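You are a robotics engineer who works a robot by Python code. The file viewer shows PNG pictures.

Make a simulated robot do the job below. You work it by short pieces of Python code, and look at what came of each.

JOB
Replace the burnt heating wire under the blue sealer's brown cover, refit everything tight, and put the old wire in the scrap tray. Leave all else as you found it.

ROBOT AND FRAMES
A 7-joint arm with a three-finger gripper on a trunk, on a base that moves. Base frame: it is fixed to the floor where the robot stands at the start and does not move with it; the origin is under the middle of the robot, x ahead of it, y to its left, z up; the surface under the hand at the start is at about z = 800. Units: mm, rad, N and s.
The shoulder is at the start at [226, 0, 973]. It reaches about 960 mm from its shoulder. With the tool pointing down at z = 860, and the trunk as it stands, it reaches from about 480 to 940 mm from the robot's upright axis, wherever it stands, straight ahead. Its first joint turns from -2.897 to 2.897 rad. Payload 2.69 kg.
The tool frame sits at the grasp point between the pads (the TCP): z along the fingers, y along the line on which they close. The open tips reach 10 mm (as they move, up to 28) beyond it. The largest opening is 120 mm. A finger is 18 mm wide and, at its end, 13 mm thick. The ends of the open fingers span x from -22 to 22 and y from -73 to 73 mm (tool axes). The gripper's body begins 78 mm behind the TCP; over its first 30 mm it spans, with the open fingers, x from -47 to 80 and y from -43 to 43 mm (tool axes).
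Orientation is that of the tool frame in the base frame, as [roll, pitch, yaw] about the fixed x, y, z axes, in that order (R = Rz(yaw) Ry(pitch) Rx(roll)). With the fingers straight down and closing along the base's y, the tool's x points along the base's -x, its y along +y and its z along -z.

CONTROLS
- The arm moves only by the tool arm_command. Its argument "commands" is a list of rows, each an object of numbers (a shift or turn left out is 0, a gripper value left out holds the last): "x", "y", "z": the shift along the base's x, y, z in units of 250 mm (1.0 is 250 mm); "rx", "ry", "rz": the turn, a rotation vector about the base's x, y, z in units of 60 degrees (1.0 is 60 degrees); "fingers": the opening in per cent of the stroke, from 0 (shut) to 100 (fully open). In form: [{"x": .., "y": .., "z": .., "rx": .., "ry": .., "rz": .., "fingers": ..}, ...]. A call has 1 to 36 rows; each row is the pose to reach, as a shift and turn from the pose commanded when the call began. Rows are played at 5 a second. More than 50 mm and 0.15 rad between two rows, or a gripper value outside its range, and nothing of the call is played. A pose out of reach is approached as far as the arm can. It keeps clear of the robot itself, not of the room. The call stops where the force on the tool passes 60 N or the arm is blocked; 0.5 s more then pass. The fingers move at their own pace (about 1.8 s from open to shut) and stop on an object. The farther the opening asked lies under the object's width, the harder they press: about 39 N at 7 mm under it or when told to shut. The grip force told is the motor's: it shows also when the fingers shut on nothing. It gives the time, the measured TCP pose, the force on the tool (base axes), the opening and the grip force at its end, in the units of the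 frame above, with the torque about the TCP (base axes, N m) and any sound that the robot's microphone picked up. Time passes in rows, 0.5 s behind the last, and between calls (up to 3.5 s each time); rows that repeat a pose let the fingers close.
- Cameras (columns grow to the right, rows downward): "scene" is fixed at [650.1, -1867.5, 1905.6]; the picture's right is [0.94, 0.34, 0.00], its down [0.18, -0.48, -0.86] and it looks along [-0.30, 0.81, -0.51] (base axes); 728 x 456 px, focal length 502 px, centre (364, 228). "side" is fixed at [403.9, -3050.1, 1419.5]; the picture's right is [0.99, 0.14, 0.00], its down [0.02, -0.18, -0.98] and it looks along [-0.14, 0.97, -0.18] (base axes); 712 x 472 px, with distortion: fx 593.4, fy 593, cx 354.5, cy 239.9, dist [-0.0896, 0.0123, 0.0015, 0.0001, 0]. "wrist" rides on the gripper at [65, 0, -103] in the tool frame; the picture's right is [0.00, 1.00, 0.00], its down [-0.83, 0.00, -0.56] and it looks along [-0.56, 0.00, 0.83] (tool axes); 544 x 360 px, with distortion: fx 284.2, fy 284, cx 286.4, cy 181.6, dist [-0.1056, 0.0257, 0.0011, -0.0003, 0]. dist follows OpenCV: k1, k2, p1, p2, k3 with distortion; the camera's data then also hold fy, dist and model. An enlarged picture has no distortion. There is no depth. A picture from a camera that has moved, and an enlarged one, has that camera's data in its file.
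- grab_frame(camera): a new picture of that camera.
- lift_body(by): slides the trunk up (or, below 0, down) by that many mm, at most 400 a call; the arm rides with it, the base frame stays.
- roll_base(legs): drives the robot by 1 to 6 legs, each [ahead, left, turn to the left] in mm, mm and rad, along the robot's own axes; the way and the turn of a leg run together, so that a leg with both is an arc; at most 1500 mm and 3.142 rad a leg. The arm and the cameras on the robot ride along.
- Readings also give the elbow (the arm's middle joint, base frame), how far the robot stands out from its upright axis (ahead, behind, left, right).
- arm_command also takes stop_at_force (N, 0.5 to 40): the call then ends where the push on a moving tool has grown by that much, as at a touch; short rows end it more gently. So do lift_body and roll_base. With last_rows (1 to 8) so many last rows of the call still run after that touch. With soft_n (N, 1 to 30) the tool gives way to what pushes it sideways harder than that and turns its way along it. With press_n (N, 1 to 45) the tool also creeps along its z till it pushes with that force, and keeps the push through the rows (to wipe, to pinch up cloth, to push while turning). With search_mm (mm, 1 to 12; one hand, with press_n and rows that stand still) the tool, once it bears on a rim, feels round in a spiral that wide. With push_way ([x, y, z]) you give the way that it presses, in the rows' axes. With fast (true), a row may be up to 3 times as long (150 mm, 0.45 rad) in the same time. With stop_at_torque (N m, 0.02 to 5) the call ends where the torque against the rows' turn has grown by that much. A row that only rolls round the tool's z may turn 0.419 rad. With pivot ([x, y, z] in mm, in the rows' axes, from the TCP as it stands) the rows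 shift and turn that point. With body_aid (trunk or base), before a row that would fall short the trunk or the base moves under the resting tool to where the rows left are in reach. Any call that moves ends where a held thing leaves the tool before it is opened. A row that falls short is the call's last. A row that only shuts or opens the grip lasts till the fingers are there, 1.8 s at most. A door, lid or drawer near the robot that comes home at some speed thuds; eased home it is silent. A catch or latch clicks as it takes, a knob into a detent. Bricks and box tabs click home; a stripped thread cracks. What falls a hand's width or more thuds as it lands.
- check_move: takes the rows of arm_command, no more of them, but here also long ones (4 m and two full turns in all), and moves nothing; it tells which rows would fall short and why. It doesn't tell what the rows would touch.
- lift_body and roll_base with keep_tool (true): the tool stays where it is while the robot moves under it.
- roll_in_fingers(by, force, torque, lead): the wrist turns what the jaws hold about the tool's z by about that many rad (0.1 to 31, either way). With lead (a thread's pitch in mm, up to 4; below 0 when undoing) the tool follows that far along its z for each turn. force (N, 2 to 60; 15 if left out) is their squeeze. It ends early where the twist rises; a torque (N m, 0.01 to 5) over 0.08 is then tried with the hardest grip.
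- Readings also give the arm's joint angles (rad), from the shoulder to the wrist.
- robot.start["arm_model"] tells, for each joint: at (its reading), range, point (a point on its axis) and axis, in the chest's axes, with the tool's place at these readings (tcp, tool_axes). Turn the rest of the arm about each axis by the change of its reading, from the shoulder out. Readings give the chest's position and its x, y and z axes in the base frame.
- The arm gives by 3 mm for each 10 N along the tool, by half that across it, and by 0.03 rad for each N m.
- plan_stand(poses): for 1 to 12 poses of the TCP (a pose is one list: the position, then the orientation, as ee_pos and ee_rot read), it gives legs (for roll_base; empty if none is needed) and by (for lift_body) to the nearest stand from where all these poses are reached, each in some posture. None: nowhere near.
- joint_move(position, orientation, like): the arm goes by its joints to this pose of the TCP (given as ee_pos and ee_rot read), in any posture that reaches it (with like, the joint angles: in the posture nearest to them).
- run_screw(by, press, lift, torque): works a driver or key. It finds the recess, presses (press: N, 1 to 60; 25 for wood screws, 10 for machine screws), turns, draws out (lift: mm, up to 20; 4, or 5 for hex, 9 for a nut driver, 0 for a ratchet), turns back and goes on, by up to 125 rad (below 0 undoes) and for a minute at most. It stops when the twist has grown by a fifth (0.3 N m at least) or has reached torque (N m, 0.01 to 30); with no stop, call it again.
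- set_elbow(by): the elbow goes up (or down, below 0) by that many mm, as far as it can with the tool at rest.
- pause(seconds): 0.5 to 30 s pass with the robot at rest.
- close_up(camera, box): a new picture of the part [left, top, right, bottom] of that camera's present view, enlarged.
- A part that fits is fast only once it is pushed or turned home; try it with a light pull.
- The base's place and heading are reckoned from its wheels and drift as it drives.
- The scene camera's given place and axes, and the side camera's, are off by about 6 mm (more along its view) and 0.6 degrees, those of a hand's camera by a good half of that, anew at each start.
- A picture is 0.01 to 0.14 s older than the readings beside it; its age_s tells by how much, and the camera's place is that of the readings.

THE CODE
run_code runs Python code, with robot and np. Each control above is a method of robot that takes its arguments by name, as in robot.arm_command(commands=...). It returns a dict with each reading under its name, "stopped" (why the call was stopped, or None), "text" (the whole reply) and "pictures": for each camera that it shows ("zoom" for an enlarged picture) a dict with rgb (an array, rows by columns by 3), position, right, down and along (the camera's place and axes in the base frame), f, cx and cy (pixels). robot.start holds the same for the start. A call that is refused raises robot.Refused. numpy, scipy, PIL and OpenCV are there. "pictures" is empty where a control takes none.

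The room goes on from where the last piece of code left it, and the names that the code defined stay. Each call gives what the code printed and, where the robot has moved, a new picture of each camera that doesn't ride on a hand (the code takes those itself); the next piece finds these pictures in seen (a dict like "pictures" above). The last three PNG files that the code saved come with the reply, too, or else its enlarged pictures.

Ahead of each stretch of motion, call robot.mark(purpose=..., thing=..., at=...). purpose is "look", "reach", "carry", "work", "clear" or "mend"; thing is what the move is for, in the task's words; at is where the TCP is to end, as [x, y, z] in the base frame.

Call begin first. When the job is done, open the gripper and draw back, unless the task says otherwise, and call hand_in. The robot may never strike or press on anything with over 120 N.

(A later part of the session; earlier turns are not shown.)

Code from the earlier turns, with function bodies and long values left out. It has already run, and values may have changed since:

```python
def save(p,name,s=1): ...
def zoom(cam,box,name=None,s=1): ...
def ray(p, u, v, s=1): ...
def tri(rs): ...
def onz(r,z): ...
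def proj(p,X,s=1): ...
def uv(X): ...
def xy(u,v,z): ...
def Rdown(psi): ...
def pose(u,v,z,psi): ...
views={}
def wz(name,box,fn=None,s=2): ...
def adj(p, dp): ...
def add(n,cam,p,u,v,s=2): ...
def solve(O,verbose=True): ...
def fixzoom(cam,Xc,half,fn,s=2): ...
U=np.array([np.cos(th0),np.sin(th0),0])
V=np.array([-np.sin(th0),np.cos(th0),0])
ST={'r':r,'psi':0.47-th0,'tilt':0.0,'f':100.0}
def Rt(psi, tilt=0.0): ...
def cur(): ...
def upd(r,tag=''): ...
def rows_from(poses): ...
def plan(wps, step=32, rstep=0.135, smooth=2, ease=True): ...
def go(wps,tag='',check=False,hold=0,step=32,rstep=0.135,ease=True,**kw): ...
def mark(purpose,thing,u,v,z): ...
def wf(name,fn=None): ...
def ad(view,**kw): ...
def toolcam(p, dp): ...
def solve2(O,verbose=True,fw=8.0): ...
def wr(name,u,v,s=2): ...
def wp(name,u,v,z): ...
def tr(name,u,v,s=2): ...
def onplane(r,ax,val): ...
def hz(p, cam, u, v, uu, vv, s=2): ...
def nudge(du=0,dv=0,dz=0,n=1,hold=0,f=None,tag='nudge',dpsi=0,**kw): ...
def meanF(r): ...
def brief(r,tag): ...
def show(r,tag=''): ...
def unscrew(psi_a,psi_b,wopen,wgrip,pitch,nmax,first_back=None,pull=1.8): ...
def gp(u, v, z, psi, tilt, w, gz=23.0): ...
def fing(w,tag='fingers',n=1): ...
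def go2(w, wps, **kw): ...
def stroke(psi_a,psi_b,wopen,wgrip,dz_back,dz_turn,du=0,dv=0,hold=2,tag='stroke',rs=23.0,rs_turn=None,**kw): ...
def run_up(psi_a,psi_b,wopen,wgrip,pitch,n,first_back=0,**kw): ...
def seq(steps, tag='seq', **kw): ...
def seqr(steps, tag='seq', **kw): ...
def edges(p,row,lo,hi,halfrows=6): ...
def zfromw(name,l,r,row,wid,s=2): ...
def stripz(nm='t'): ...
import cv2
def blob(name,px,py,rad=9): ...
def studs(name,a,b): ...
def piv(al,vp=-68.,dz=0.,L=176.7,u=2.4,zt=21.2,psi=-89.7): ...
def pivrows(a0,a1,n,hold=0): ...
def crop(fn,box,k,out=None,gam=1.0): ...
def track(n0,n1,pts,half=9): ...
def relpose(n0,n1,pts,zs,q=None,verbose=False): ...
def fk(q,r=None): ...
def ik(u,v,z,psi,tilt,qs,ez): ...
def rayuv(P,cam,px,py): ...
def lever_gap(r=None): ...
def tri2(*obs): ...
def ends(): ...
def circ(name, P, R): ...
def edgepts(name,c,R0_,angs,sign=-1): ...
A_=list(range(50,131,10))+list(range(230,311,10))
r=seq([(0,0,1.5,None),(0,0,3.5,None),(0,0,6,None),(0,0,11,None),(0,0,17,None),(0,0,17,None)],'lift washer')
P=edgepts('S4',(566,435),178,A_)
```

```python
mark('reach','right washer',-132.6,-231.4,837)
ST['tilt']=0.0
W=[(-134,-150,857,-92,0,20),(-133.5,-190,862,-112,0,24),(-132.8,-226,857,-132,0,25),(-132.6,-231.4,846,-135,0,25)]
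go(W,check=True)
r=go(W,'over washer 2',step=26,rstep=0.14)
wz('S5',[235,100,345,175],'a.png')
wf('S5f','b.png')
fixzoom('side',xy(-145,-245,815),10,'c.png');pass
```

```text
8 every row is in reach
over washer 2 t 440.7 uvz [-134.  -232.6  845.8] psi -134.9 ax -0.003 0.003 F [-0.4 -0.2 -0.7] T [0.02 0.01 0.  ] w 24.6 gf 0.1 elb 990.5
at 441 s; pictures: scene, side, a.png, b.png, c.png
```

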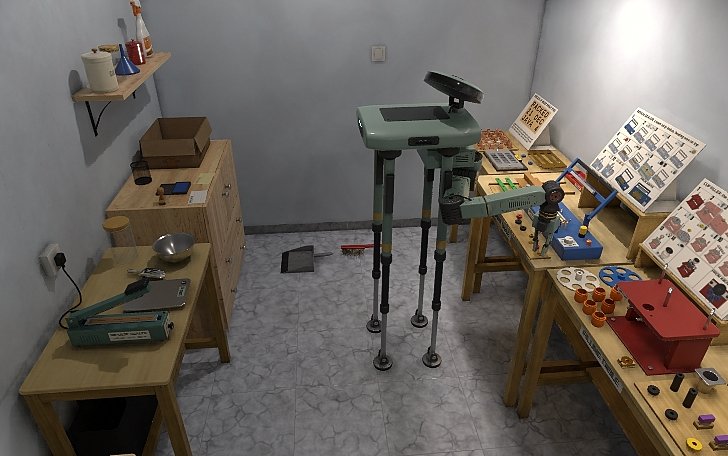

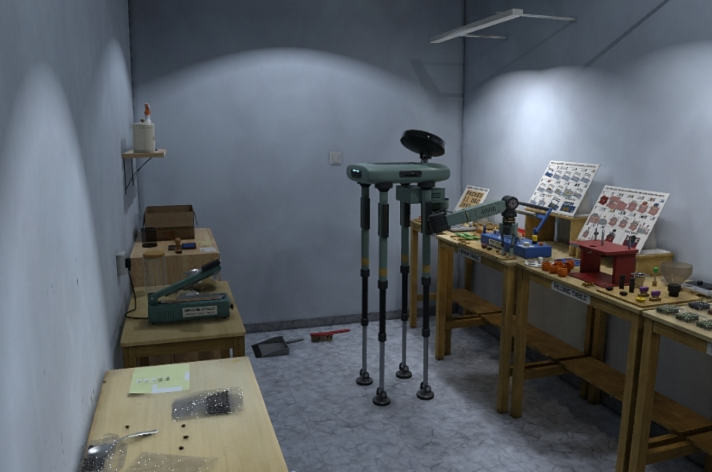

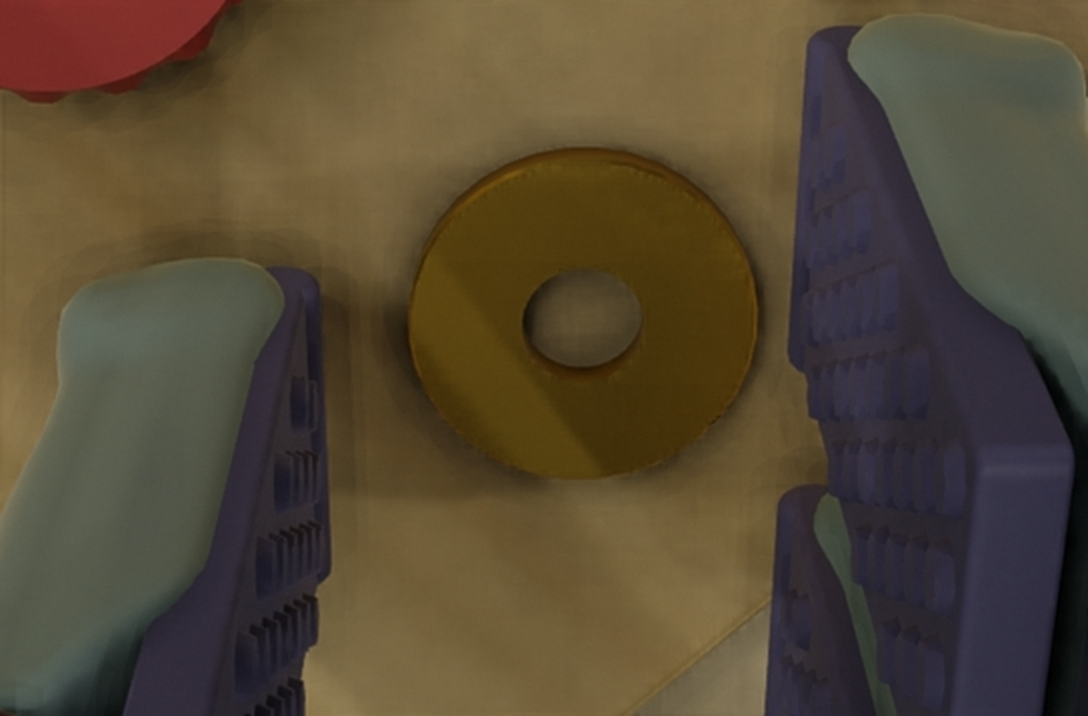

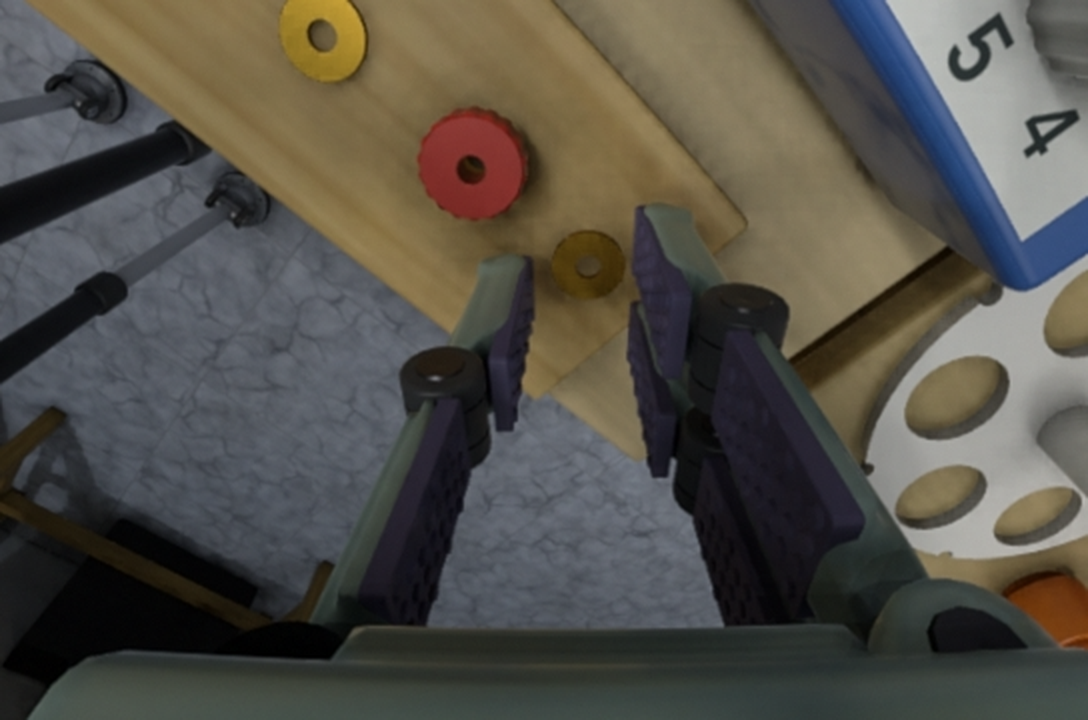

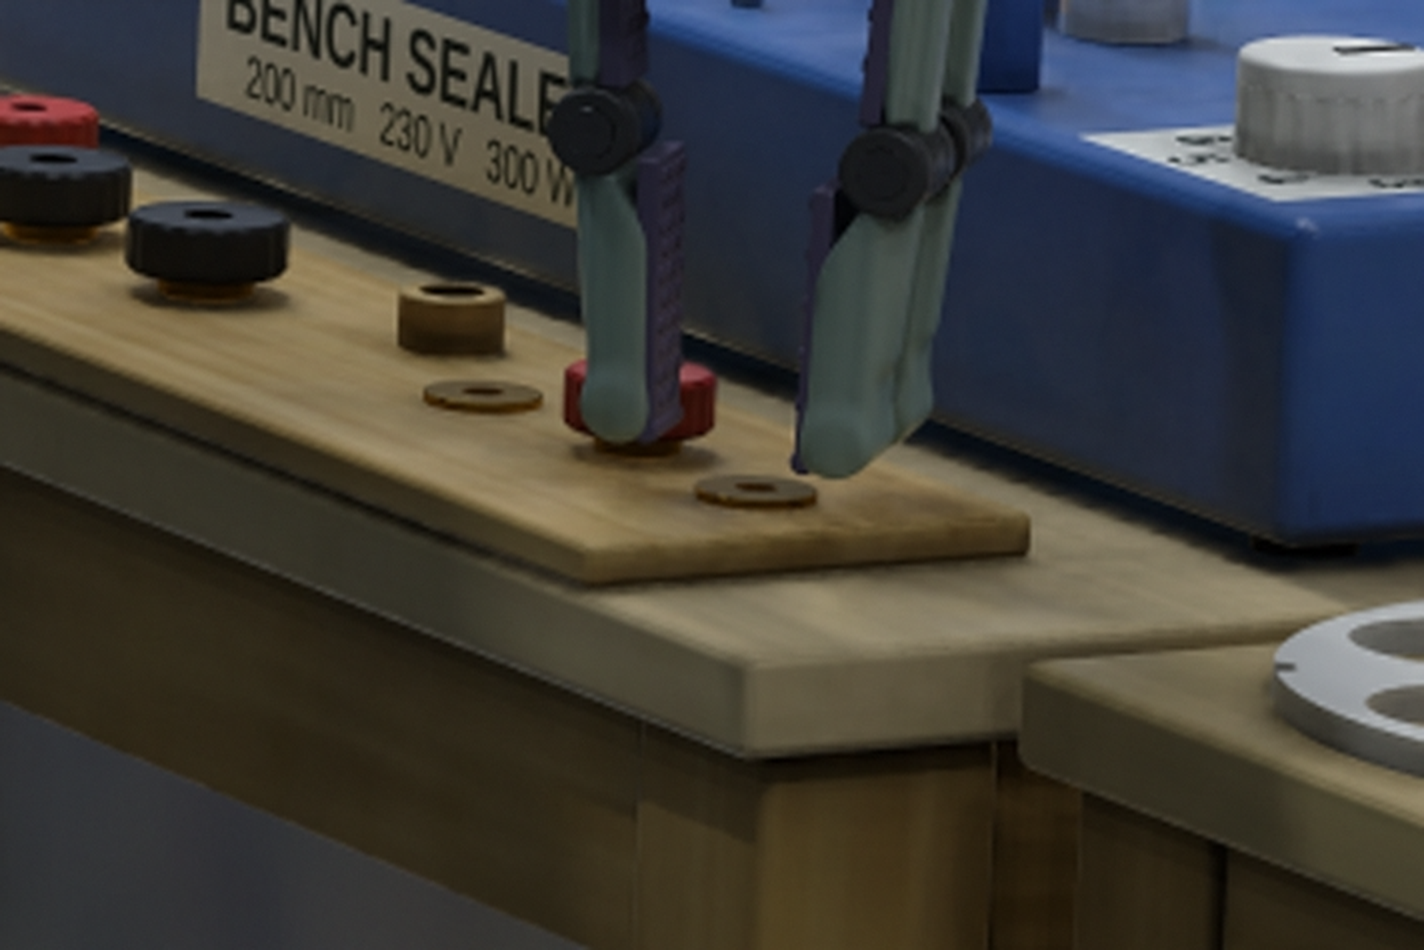

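```python
c=circ('S5',[(411,318),(757,318),(584,160),(584,479)],10);print('washer',np.round(c,2))
wz('S5c',[225,130,345,210],'a.png')
fixzoom('scene',xy(-145,-245,815),14,'c.png');pass
```

```text
washer [ 0.74  1.87 39.7 ]
at 441 s; pictures: a.png, c.png
```

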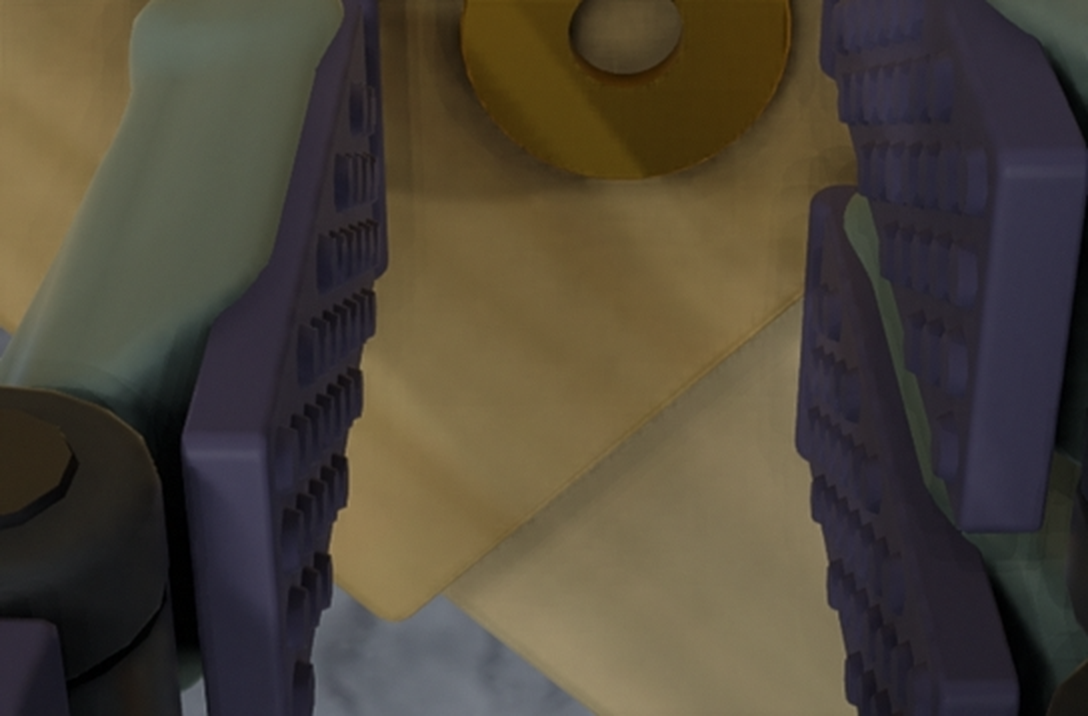

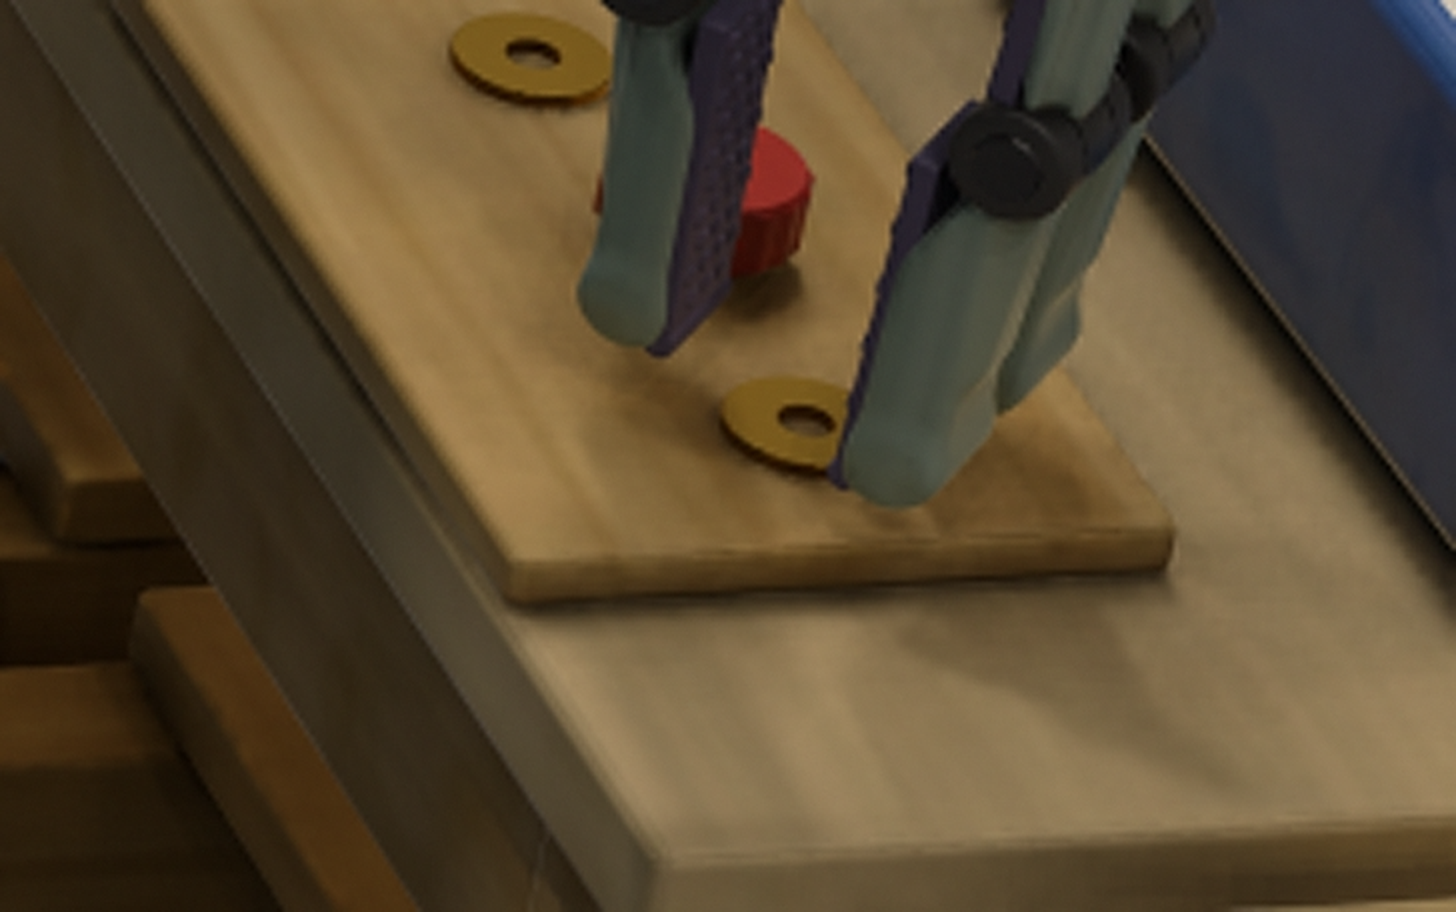

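```python
def t2uv(d,psi=None):
    R=cur()[1];w=R.apply(d);return np.array([w@U,w@V,w[2]])
zp=c[2]+1.55+0.4
E1=[onplane(tr('S5c',*p),2,zp) for p in ((803,298),(600,462),(445,590),(415,614))]
E2=[onplane(tr('S5c',*p),2,zp) for p in ((335,584),(380,617),(8,330))]+[onplane(tr('S5f',*p),2,zp) for p in ((440,333),(300,220))]
TE=[onplane(tr('S5c',*p),2,zp+6.5) for p in ((447,598),(600,714))]
for nm,E in (('end',E1),('front',E2),('table',TE)): print(nm,[np.round(t2uv(e-c)[:2],1) for e in E])
print('table corner',np.round(t2uv(onplane(tr('S5f',640,461),2,zp+6.5)-c),1))
print('washer rel TCP',np.round(t2uv(c-np.array([-1.9,0.95,0])),2))
```

```text
end [array([ -5.5, -22.5]), array([-24.2, -22.4]), array([-39.8, -22.4]), array([-42.9, -22.4])]
front [array([-45. , -16.5]), array([-44.9, -20.8]), array([-44.8,  13.2]), array([-46.8,  15.6]), array([-45.6,  65. ])]
table [array([-43.9, -26.2]), array([-43.7, -42.4])]
table corner [-42.5 -70.9  -8.5]
washer rel TCP [  2.38   1.35 -39.71]
at 441 s; pictures: none, as the robot has not moved
```

```python
rz=np.radians(-5)
r=seqr([(1.6,0.9,-4,0,0,rz*.6,24),(2.4,1.35,-7.5,0,0,rz,24),(2.4,1.35,-8.7,0,0,rz,24),(2.4,1.35,-9.0,0,0,rz,19.0),(2.4,1.35,-9.0,0,0,rz,19.0)],'cage washer');ST['psi']+=rz
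wz('S6',[235,100,345,175],'a.png')
fixzoom('side',xy(-145,-245,815),10,'c.png');pass
```

```text
cage washer t 442.3 uvz [-129.6 -231.5  836.6] psi -139.9 ax 0.003 0.000 F [ 0.1  0.5 -0.4] T [ 0.03  0.01 -0.02] w 18.8 gf 0.0 elb 994.3
at 442 s; pictures: scene, side, a.png, c.png
```

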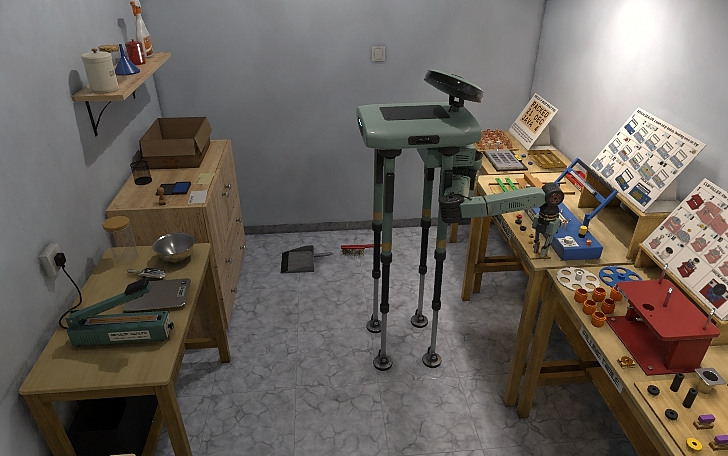

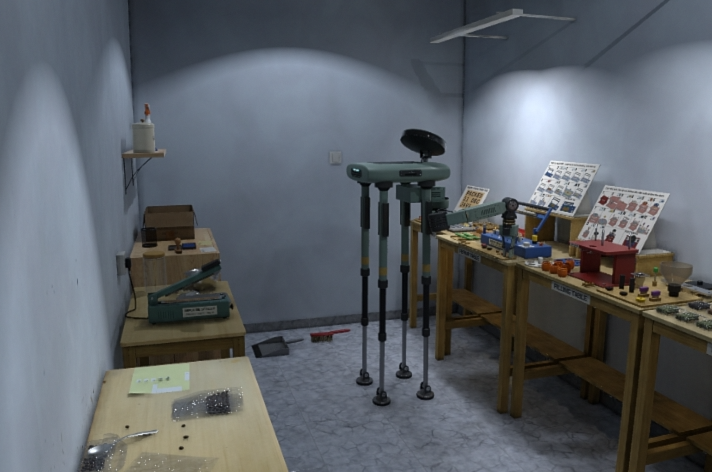

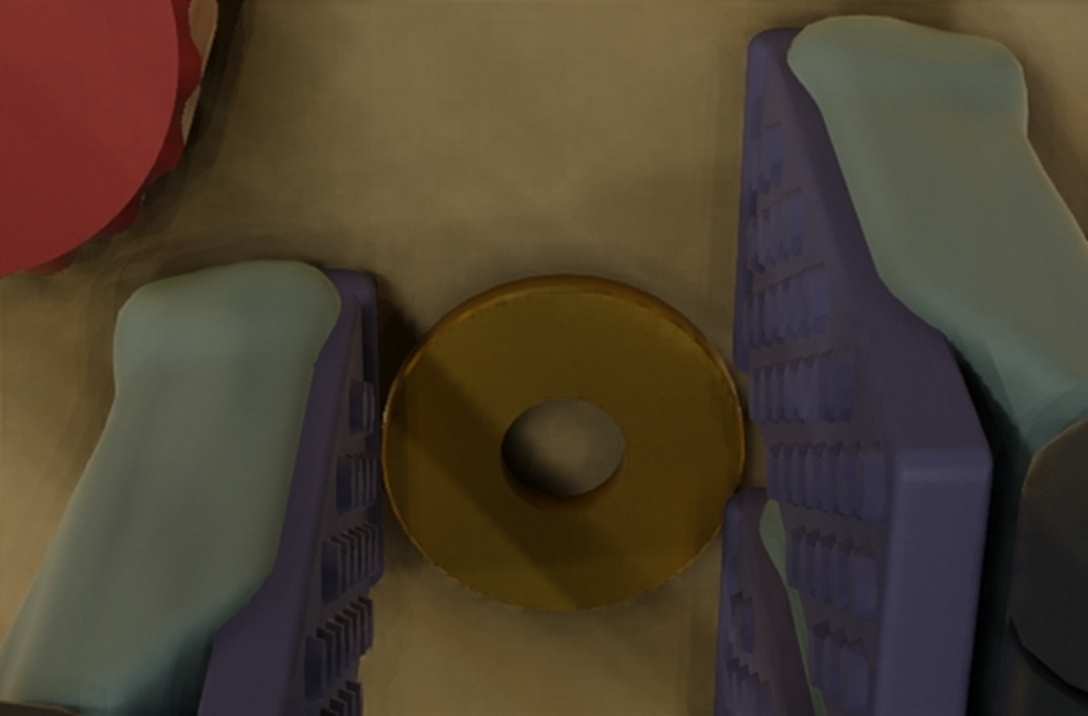

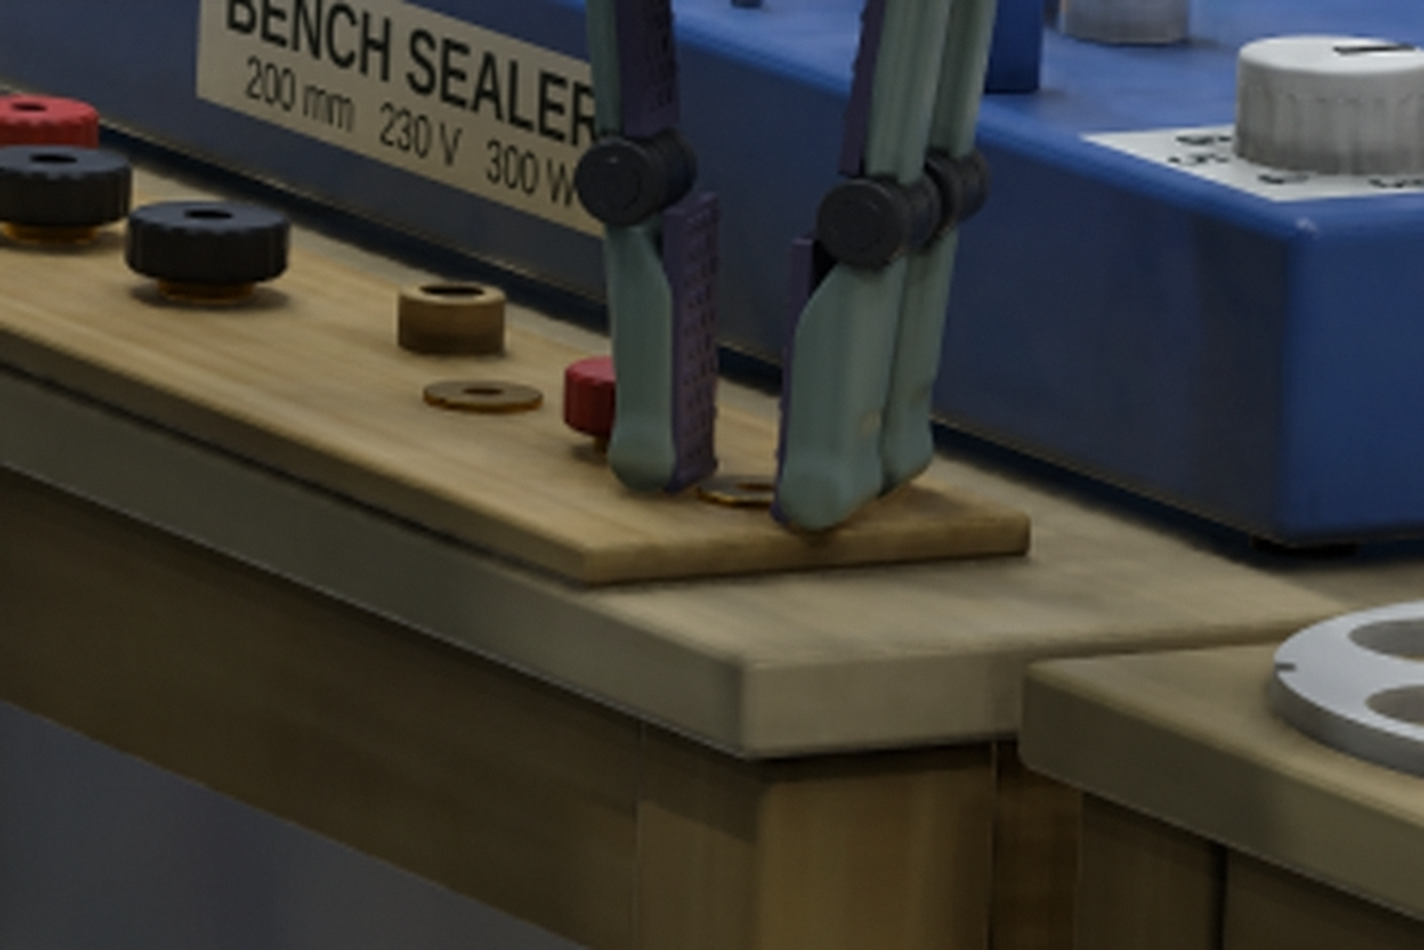

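```python
c6=circ('S6',[(386,447),(742,447),(564,288),(564,610)],10);print('washer',np.round(c6,2))
mark('work','right washer, slid to the corner of the plank',-168,-248,836.4)
D_=np.array([-38.5,-16.3]);n=7
st=[(D_[0]*s,D_[1]*s,-0.35*min(1,s*6),None) for s in (0.06,0.2,0.38,0.56,0.74,0.88,0.97,1,1)]
r=seq(st,'slide washer',stop_at_force=5)
wz('S7',[235,100,345,175],'a.png')
fixzoom('side',xy(-160,-250,815),10,'b.png')
fixzoom('scene',xy(-160,-250,815),14,'c.png');pass
```

```text
washer [-3.16  0.62 30.89]
slide washer t 443.4 uvz [-129.9 -231.6  836.1] psi -139.9 ax 0.004 0.001 F [ 0.9 -0.3  1.5] T [-0.02  0.03  0.01] w 18.8 gf 0.1 elb 949.1 STOP stopped in row 1: the force on the tool changed by as much as was asked; the commanded pose now lies on the row's line, as far along as the tool got
    stopped in row 1: the force on the tool changed by as much as was asked; the commanded pose now lies on the row's line, as far along as the tool got
at 443 s; pictures: scene, side, a.png, b.png, c.png
```

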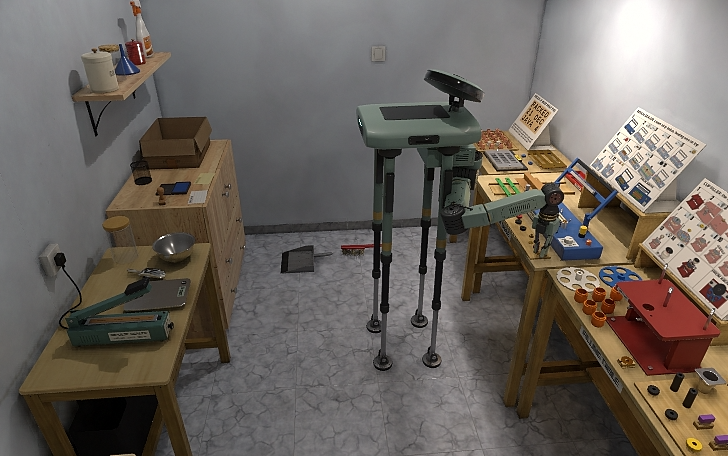

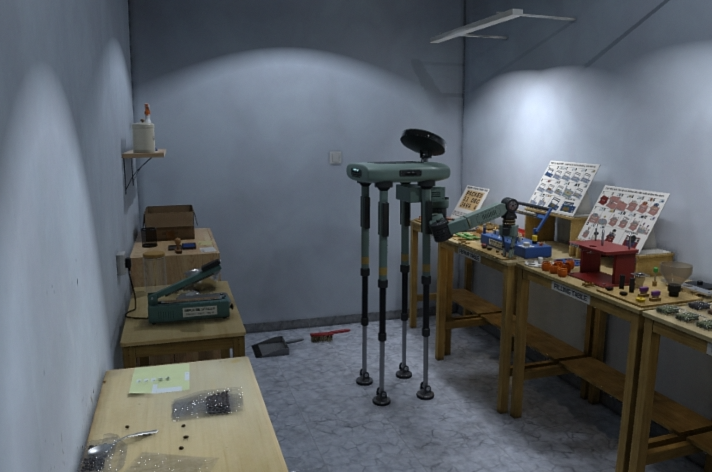

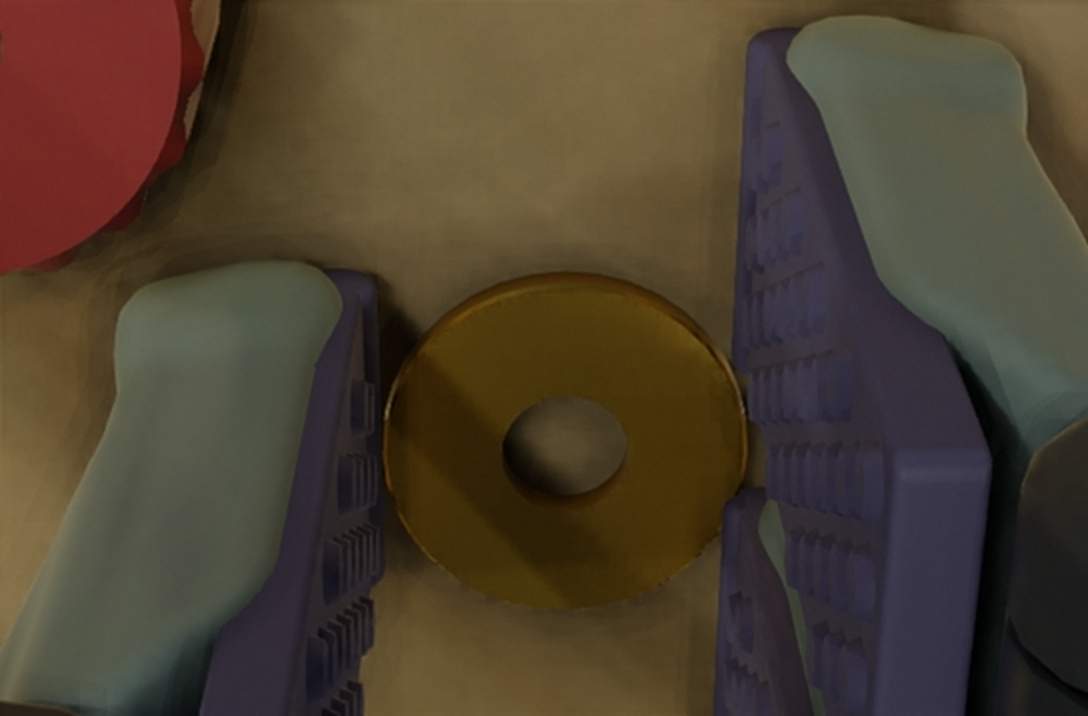

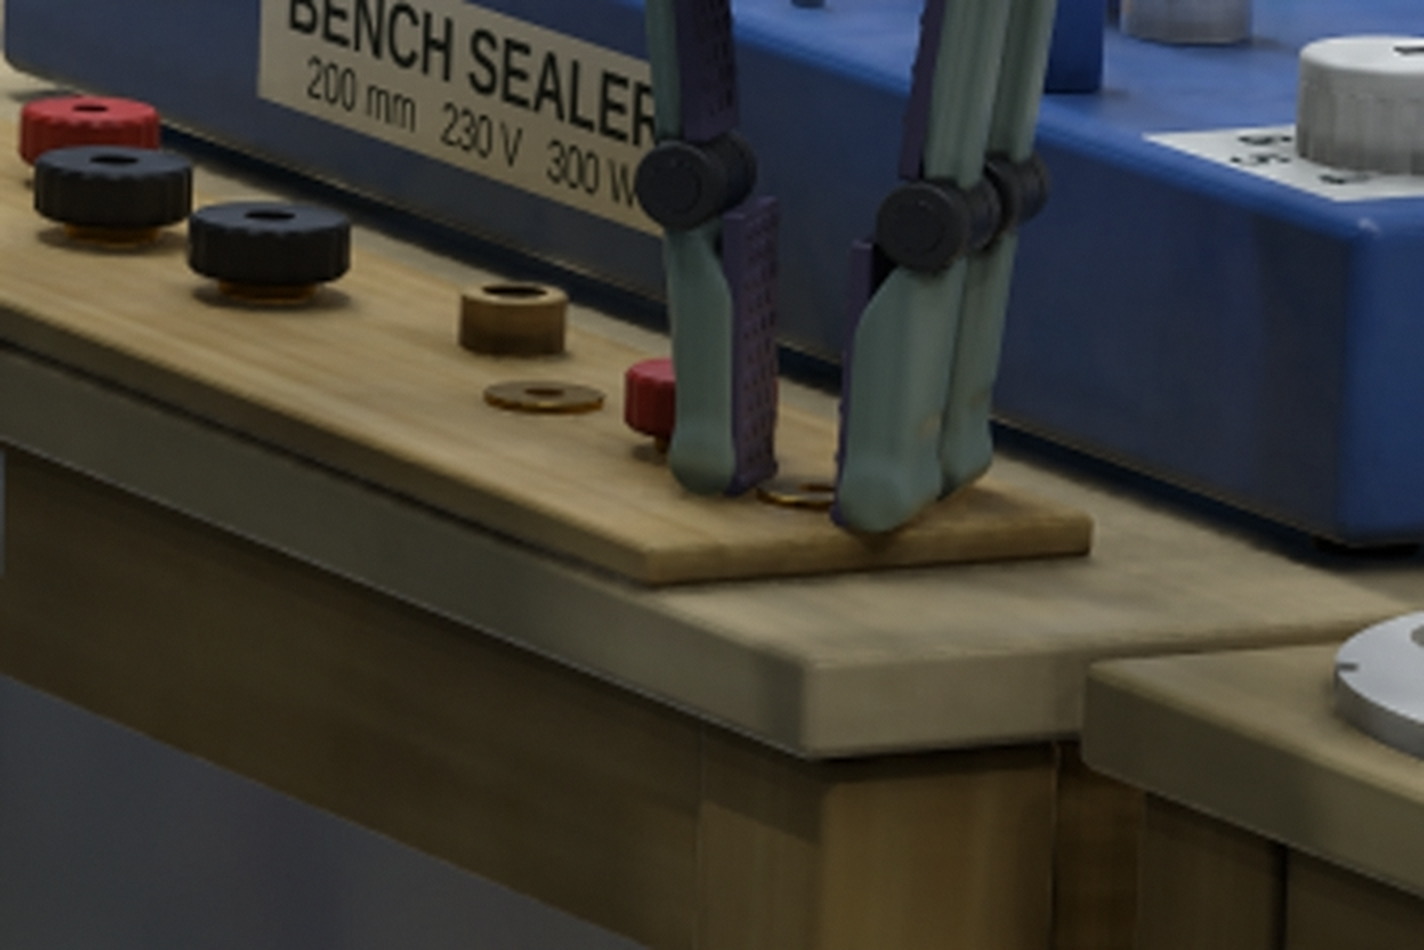

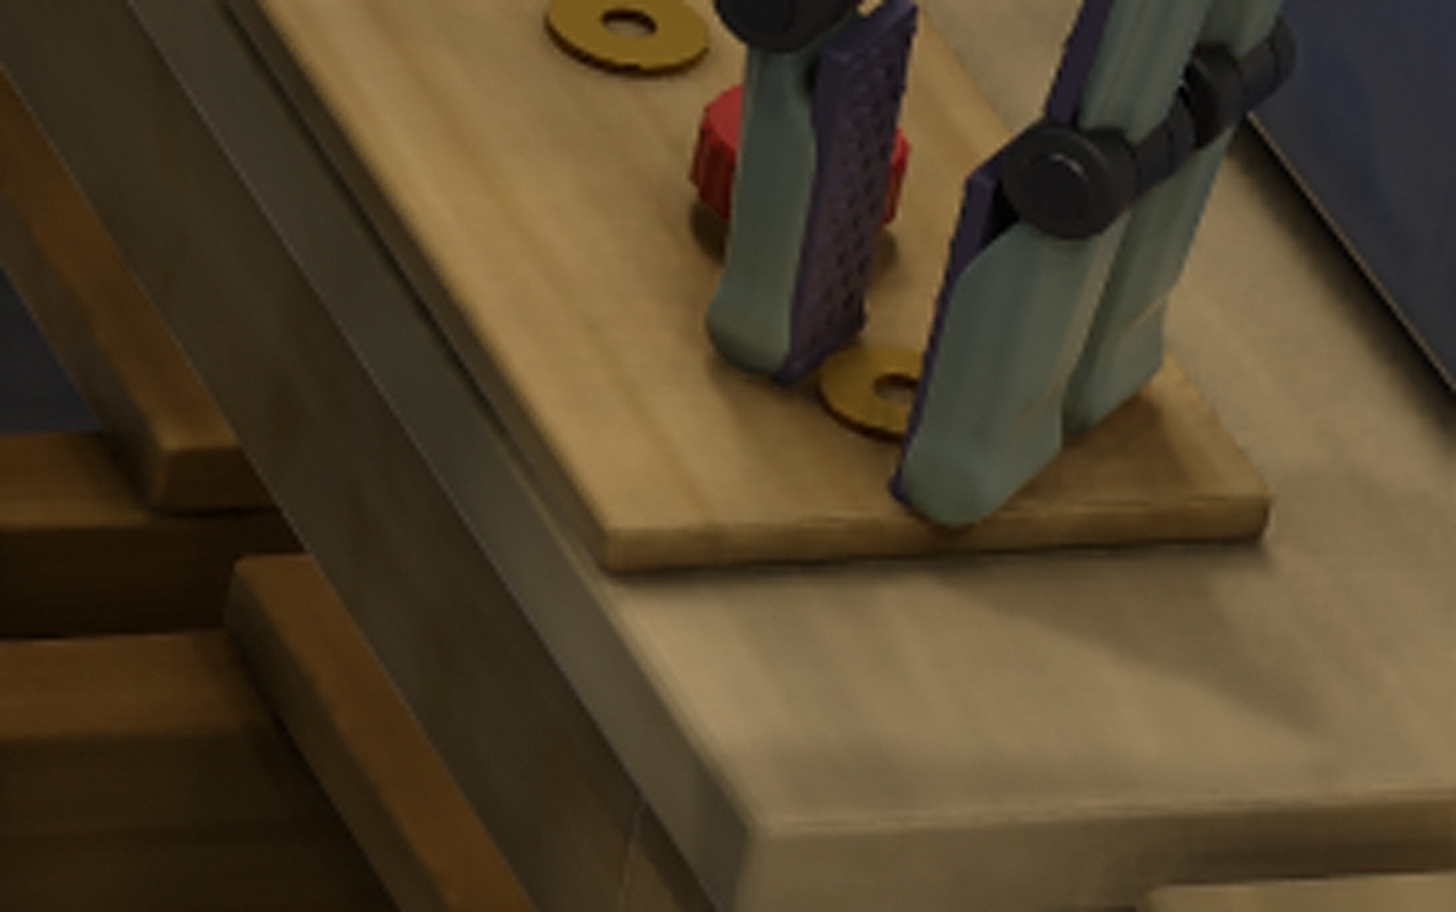

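```python
print(uv(np.array(ST['r']['elbow'])),ST['r']['joint angles'])
D_=np.array([-37.5,-15.8])
st=[(D_[0]*s,D_[1]*s,0.5,None) for s in (0.02,0.1,0.22,0.36,0.5,0.64,0.78,0.9,0.97,1,1)]
r=seq(st,'slide washer')
wz('S7',[235,100,345,175],'a.png')
fixzoom('side',xy(-160,-250,815),10,'b.png')
fixzoom('scene',xy(-160,-250,815),14,'c.png');pass
```

```text
[-465.42 -171.99  949.1 ] [2.053, 1.494, -1.236, 1.957, -1.513, 1.906, -0.768]
slide washer t 445.7 uvz [-159.9 -245.   837.3] psi -139.9 ax 0.004 0.001 F [-0.2  0.2  0. ] T [-0.01  0.    0.  ] w 18.8 gf 0.0 elb 916.1 
    out of reach, approached as far as the arm can: row 8 (row 8: the arm would meet the robot's body; short by 5.0 mm and 0.0 rad)
at 446 s; pictures: scene, side, a.png, b.png, c.png
```

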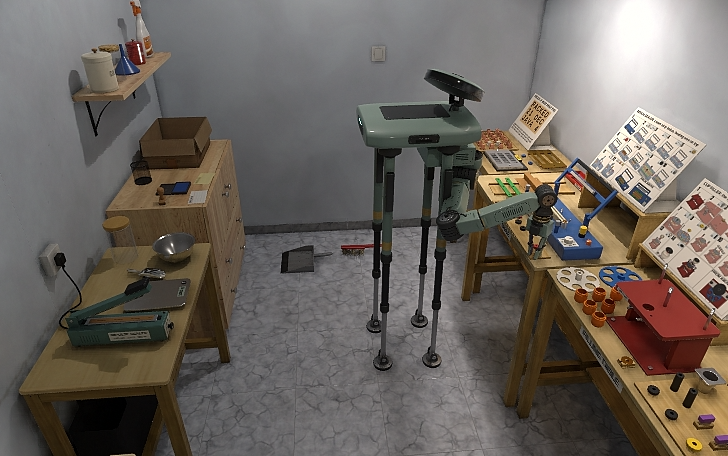

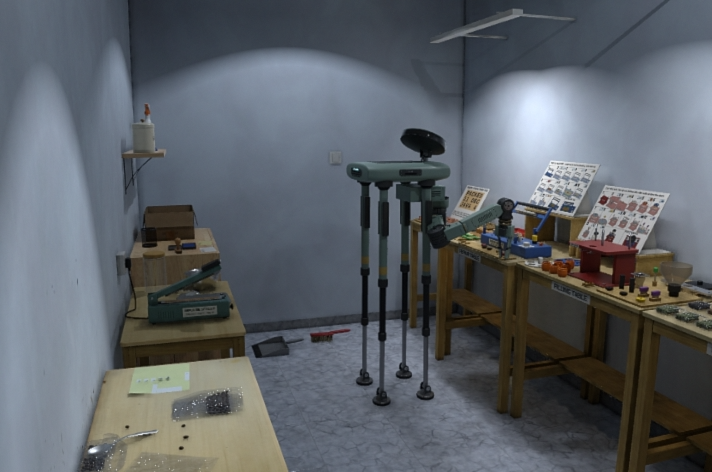

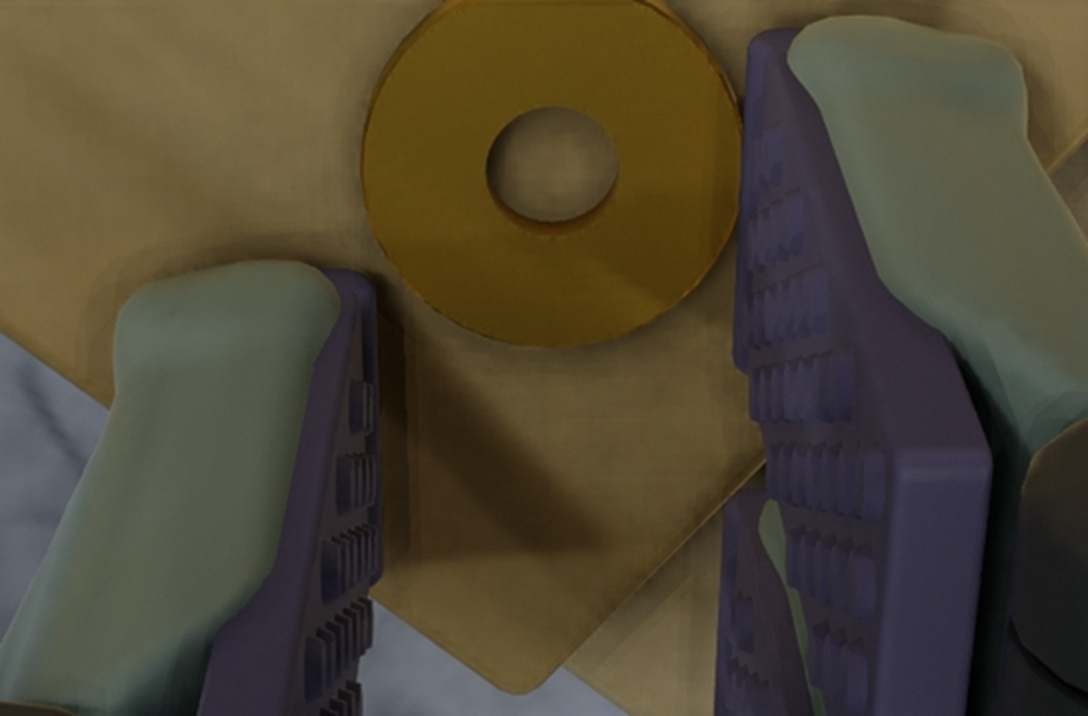

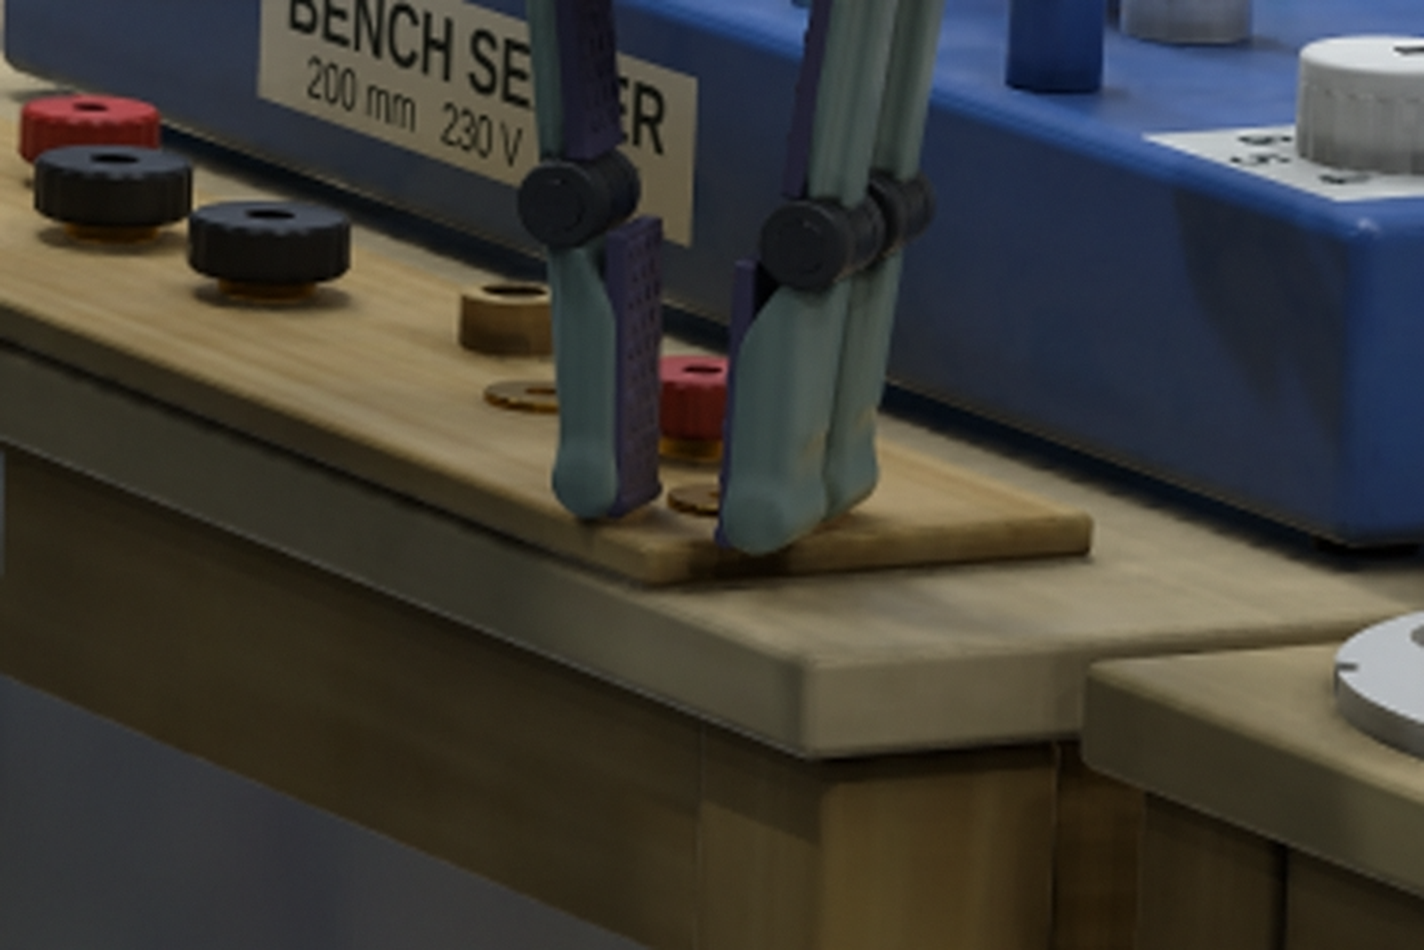

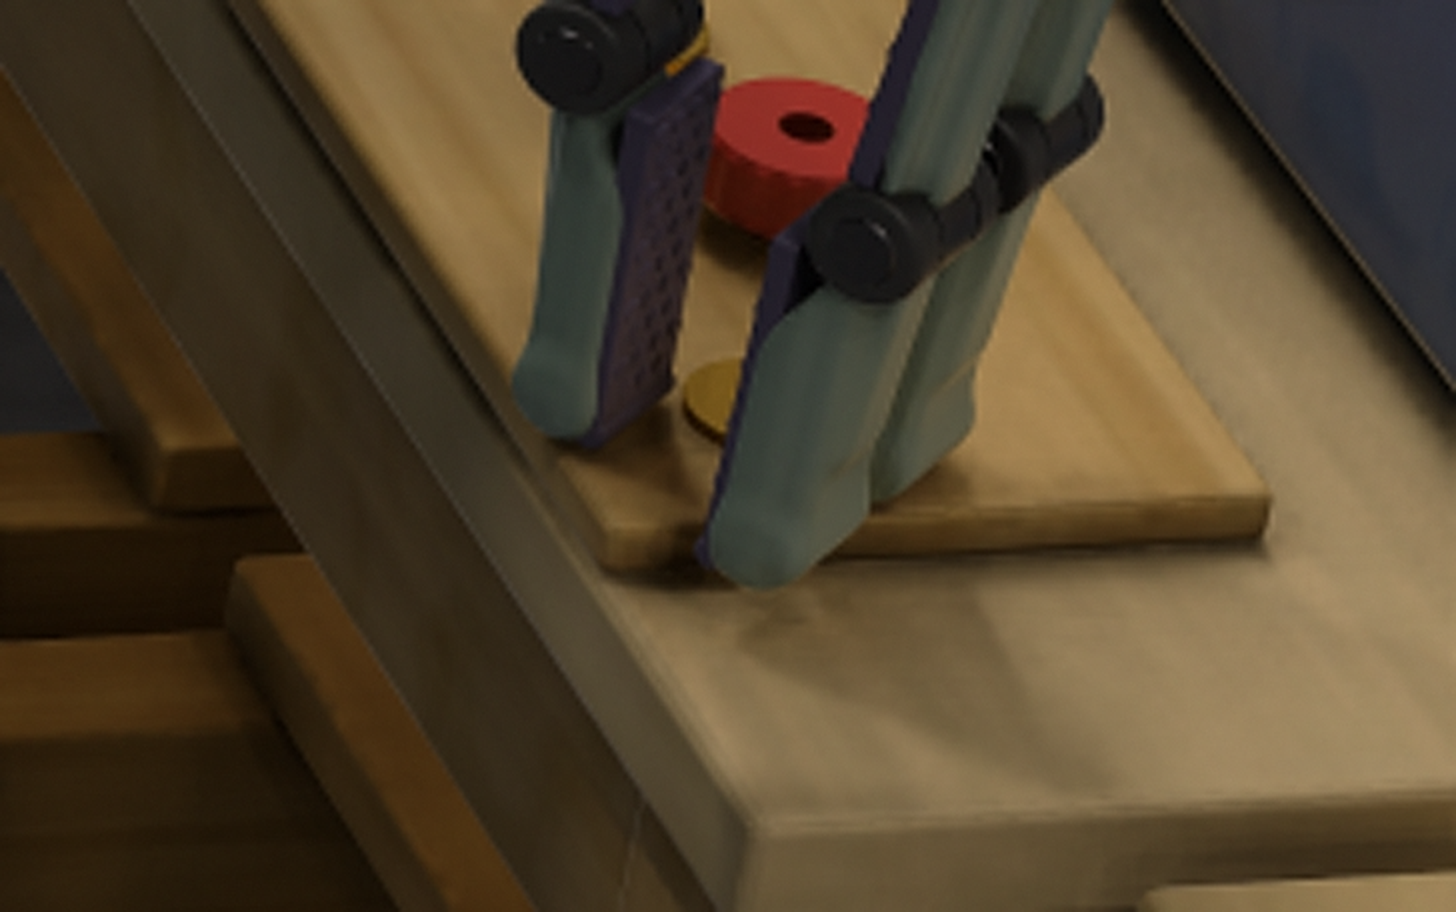

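```python
c7=circ('S7',[(364,165),(740,165),(552,346),(420,297),(686,297)],10);print('washer',np.round(c7,2))
def w_world(c_):
    p,R=cur();return uv(p)+t2uv(c_-np.array([-1.9,0.95,0]))
print(np.round(w_world(c7),1))
mark('mend','right washer',-148,-235,850)
r=seq([(0,0,5,None),(3,2.5,13,24),(9,7.5,17,25),(9,7.5,17,25)],'lift')
wf('T0');wz('T0z',[200,75,380,195],'a.png');T0=dict(p=cur(),r=ST['r'])
print(r['robot x, y, heading'],r['joint angles'])
```

```text
washer [  55.27   -2.12 -103.6 ]
[-118.6 -206.   941.1]
lift t 447.0 uvz [-150.6 -237.5  853.9] psi -139.9 ax 0.003 0.000 F [-0.4 -0.6 -0.1] T [ 0.01  0.   -0.01] w 25.2 gf 0.0 elb 944.4 
[194.6, 62.8, 0.47] [2.079, 1.485, -1.169, 1.953, -1.496, 1.97, -0.798]
at 447 s; pictures: scene, side, a.png
```

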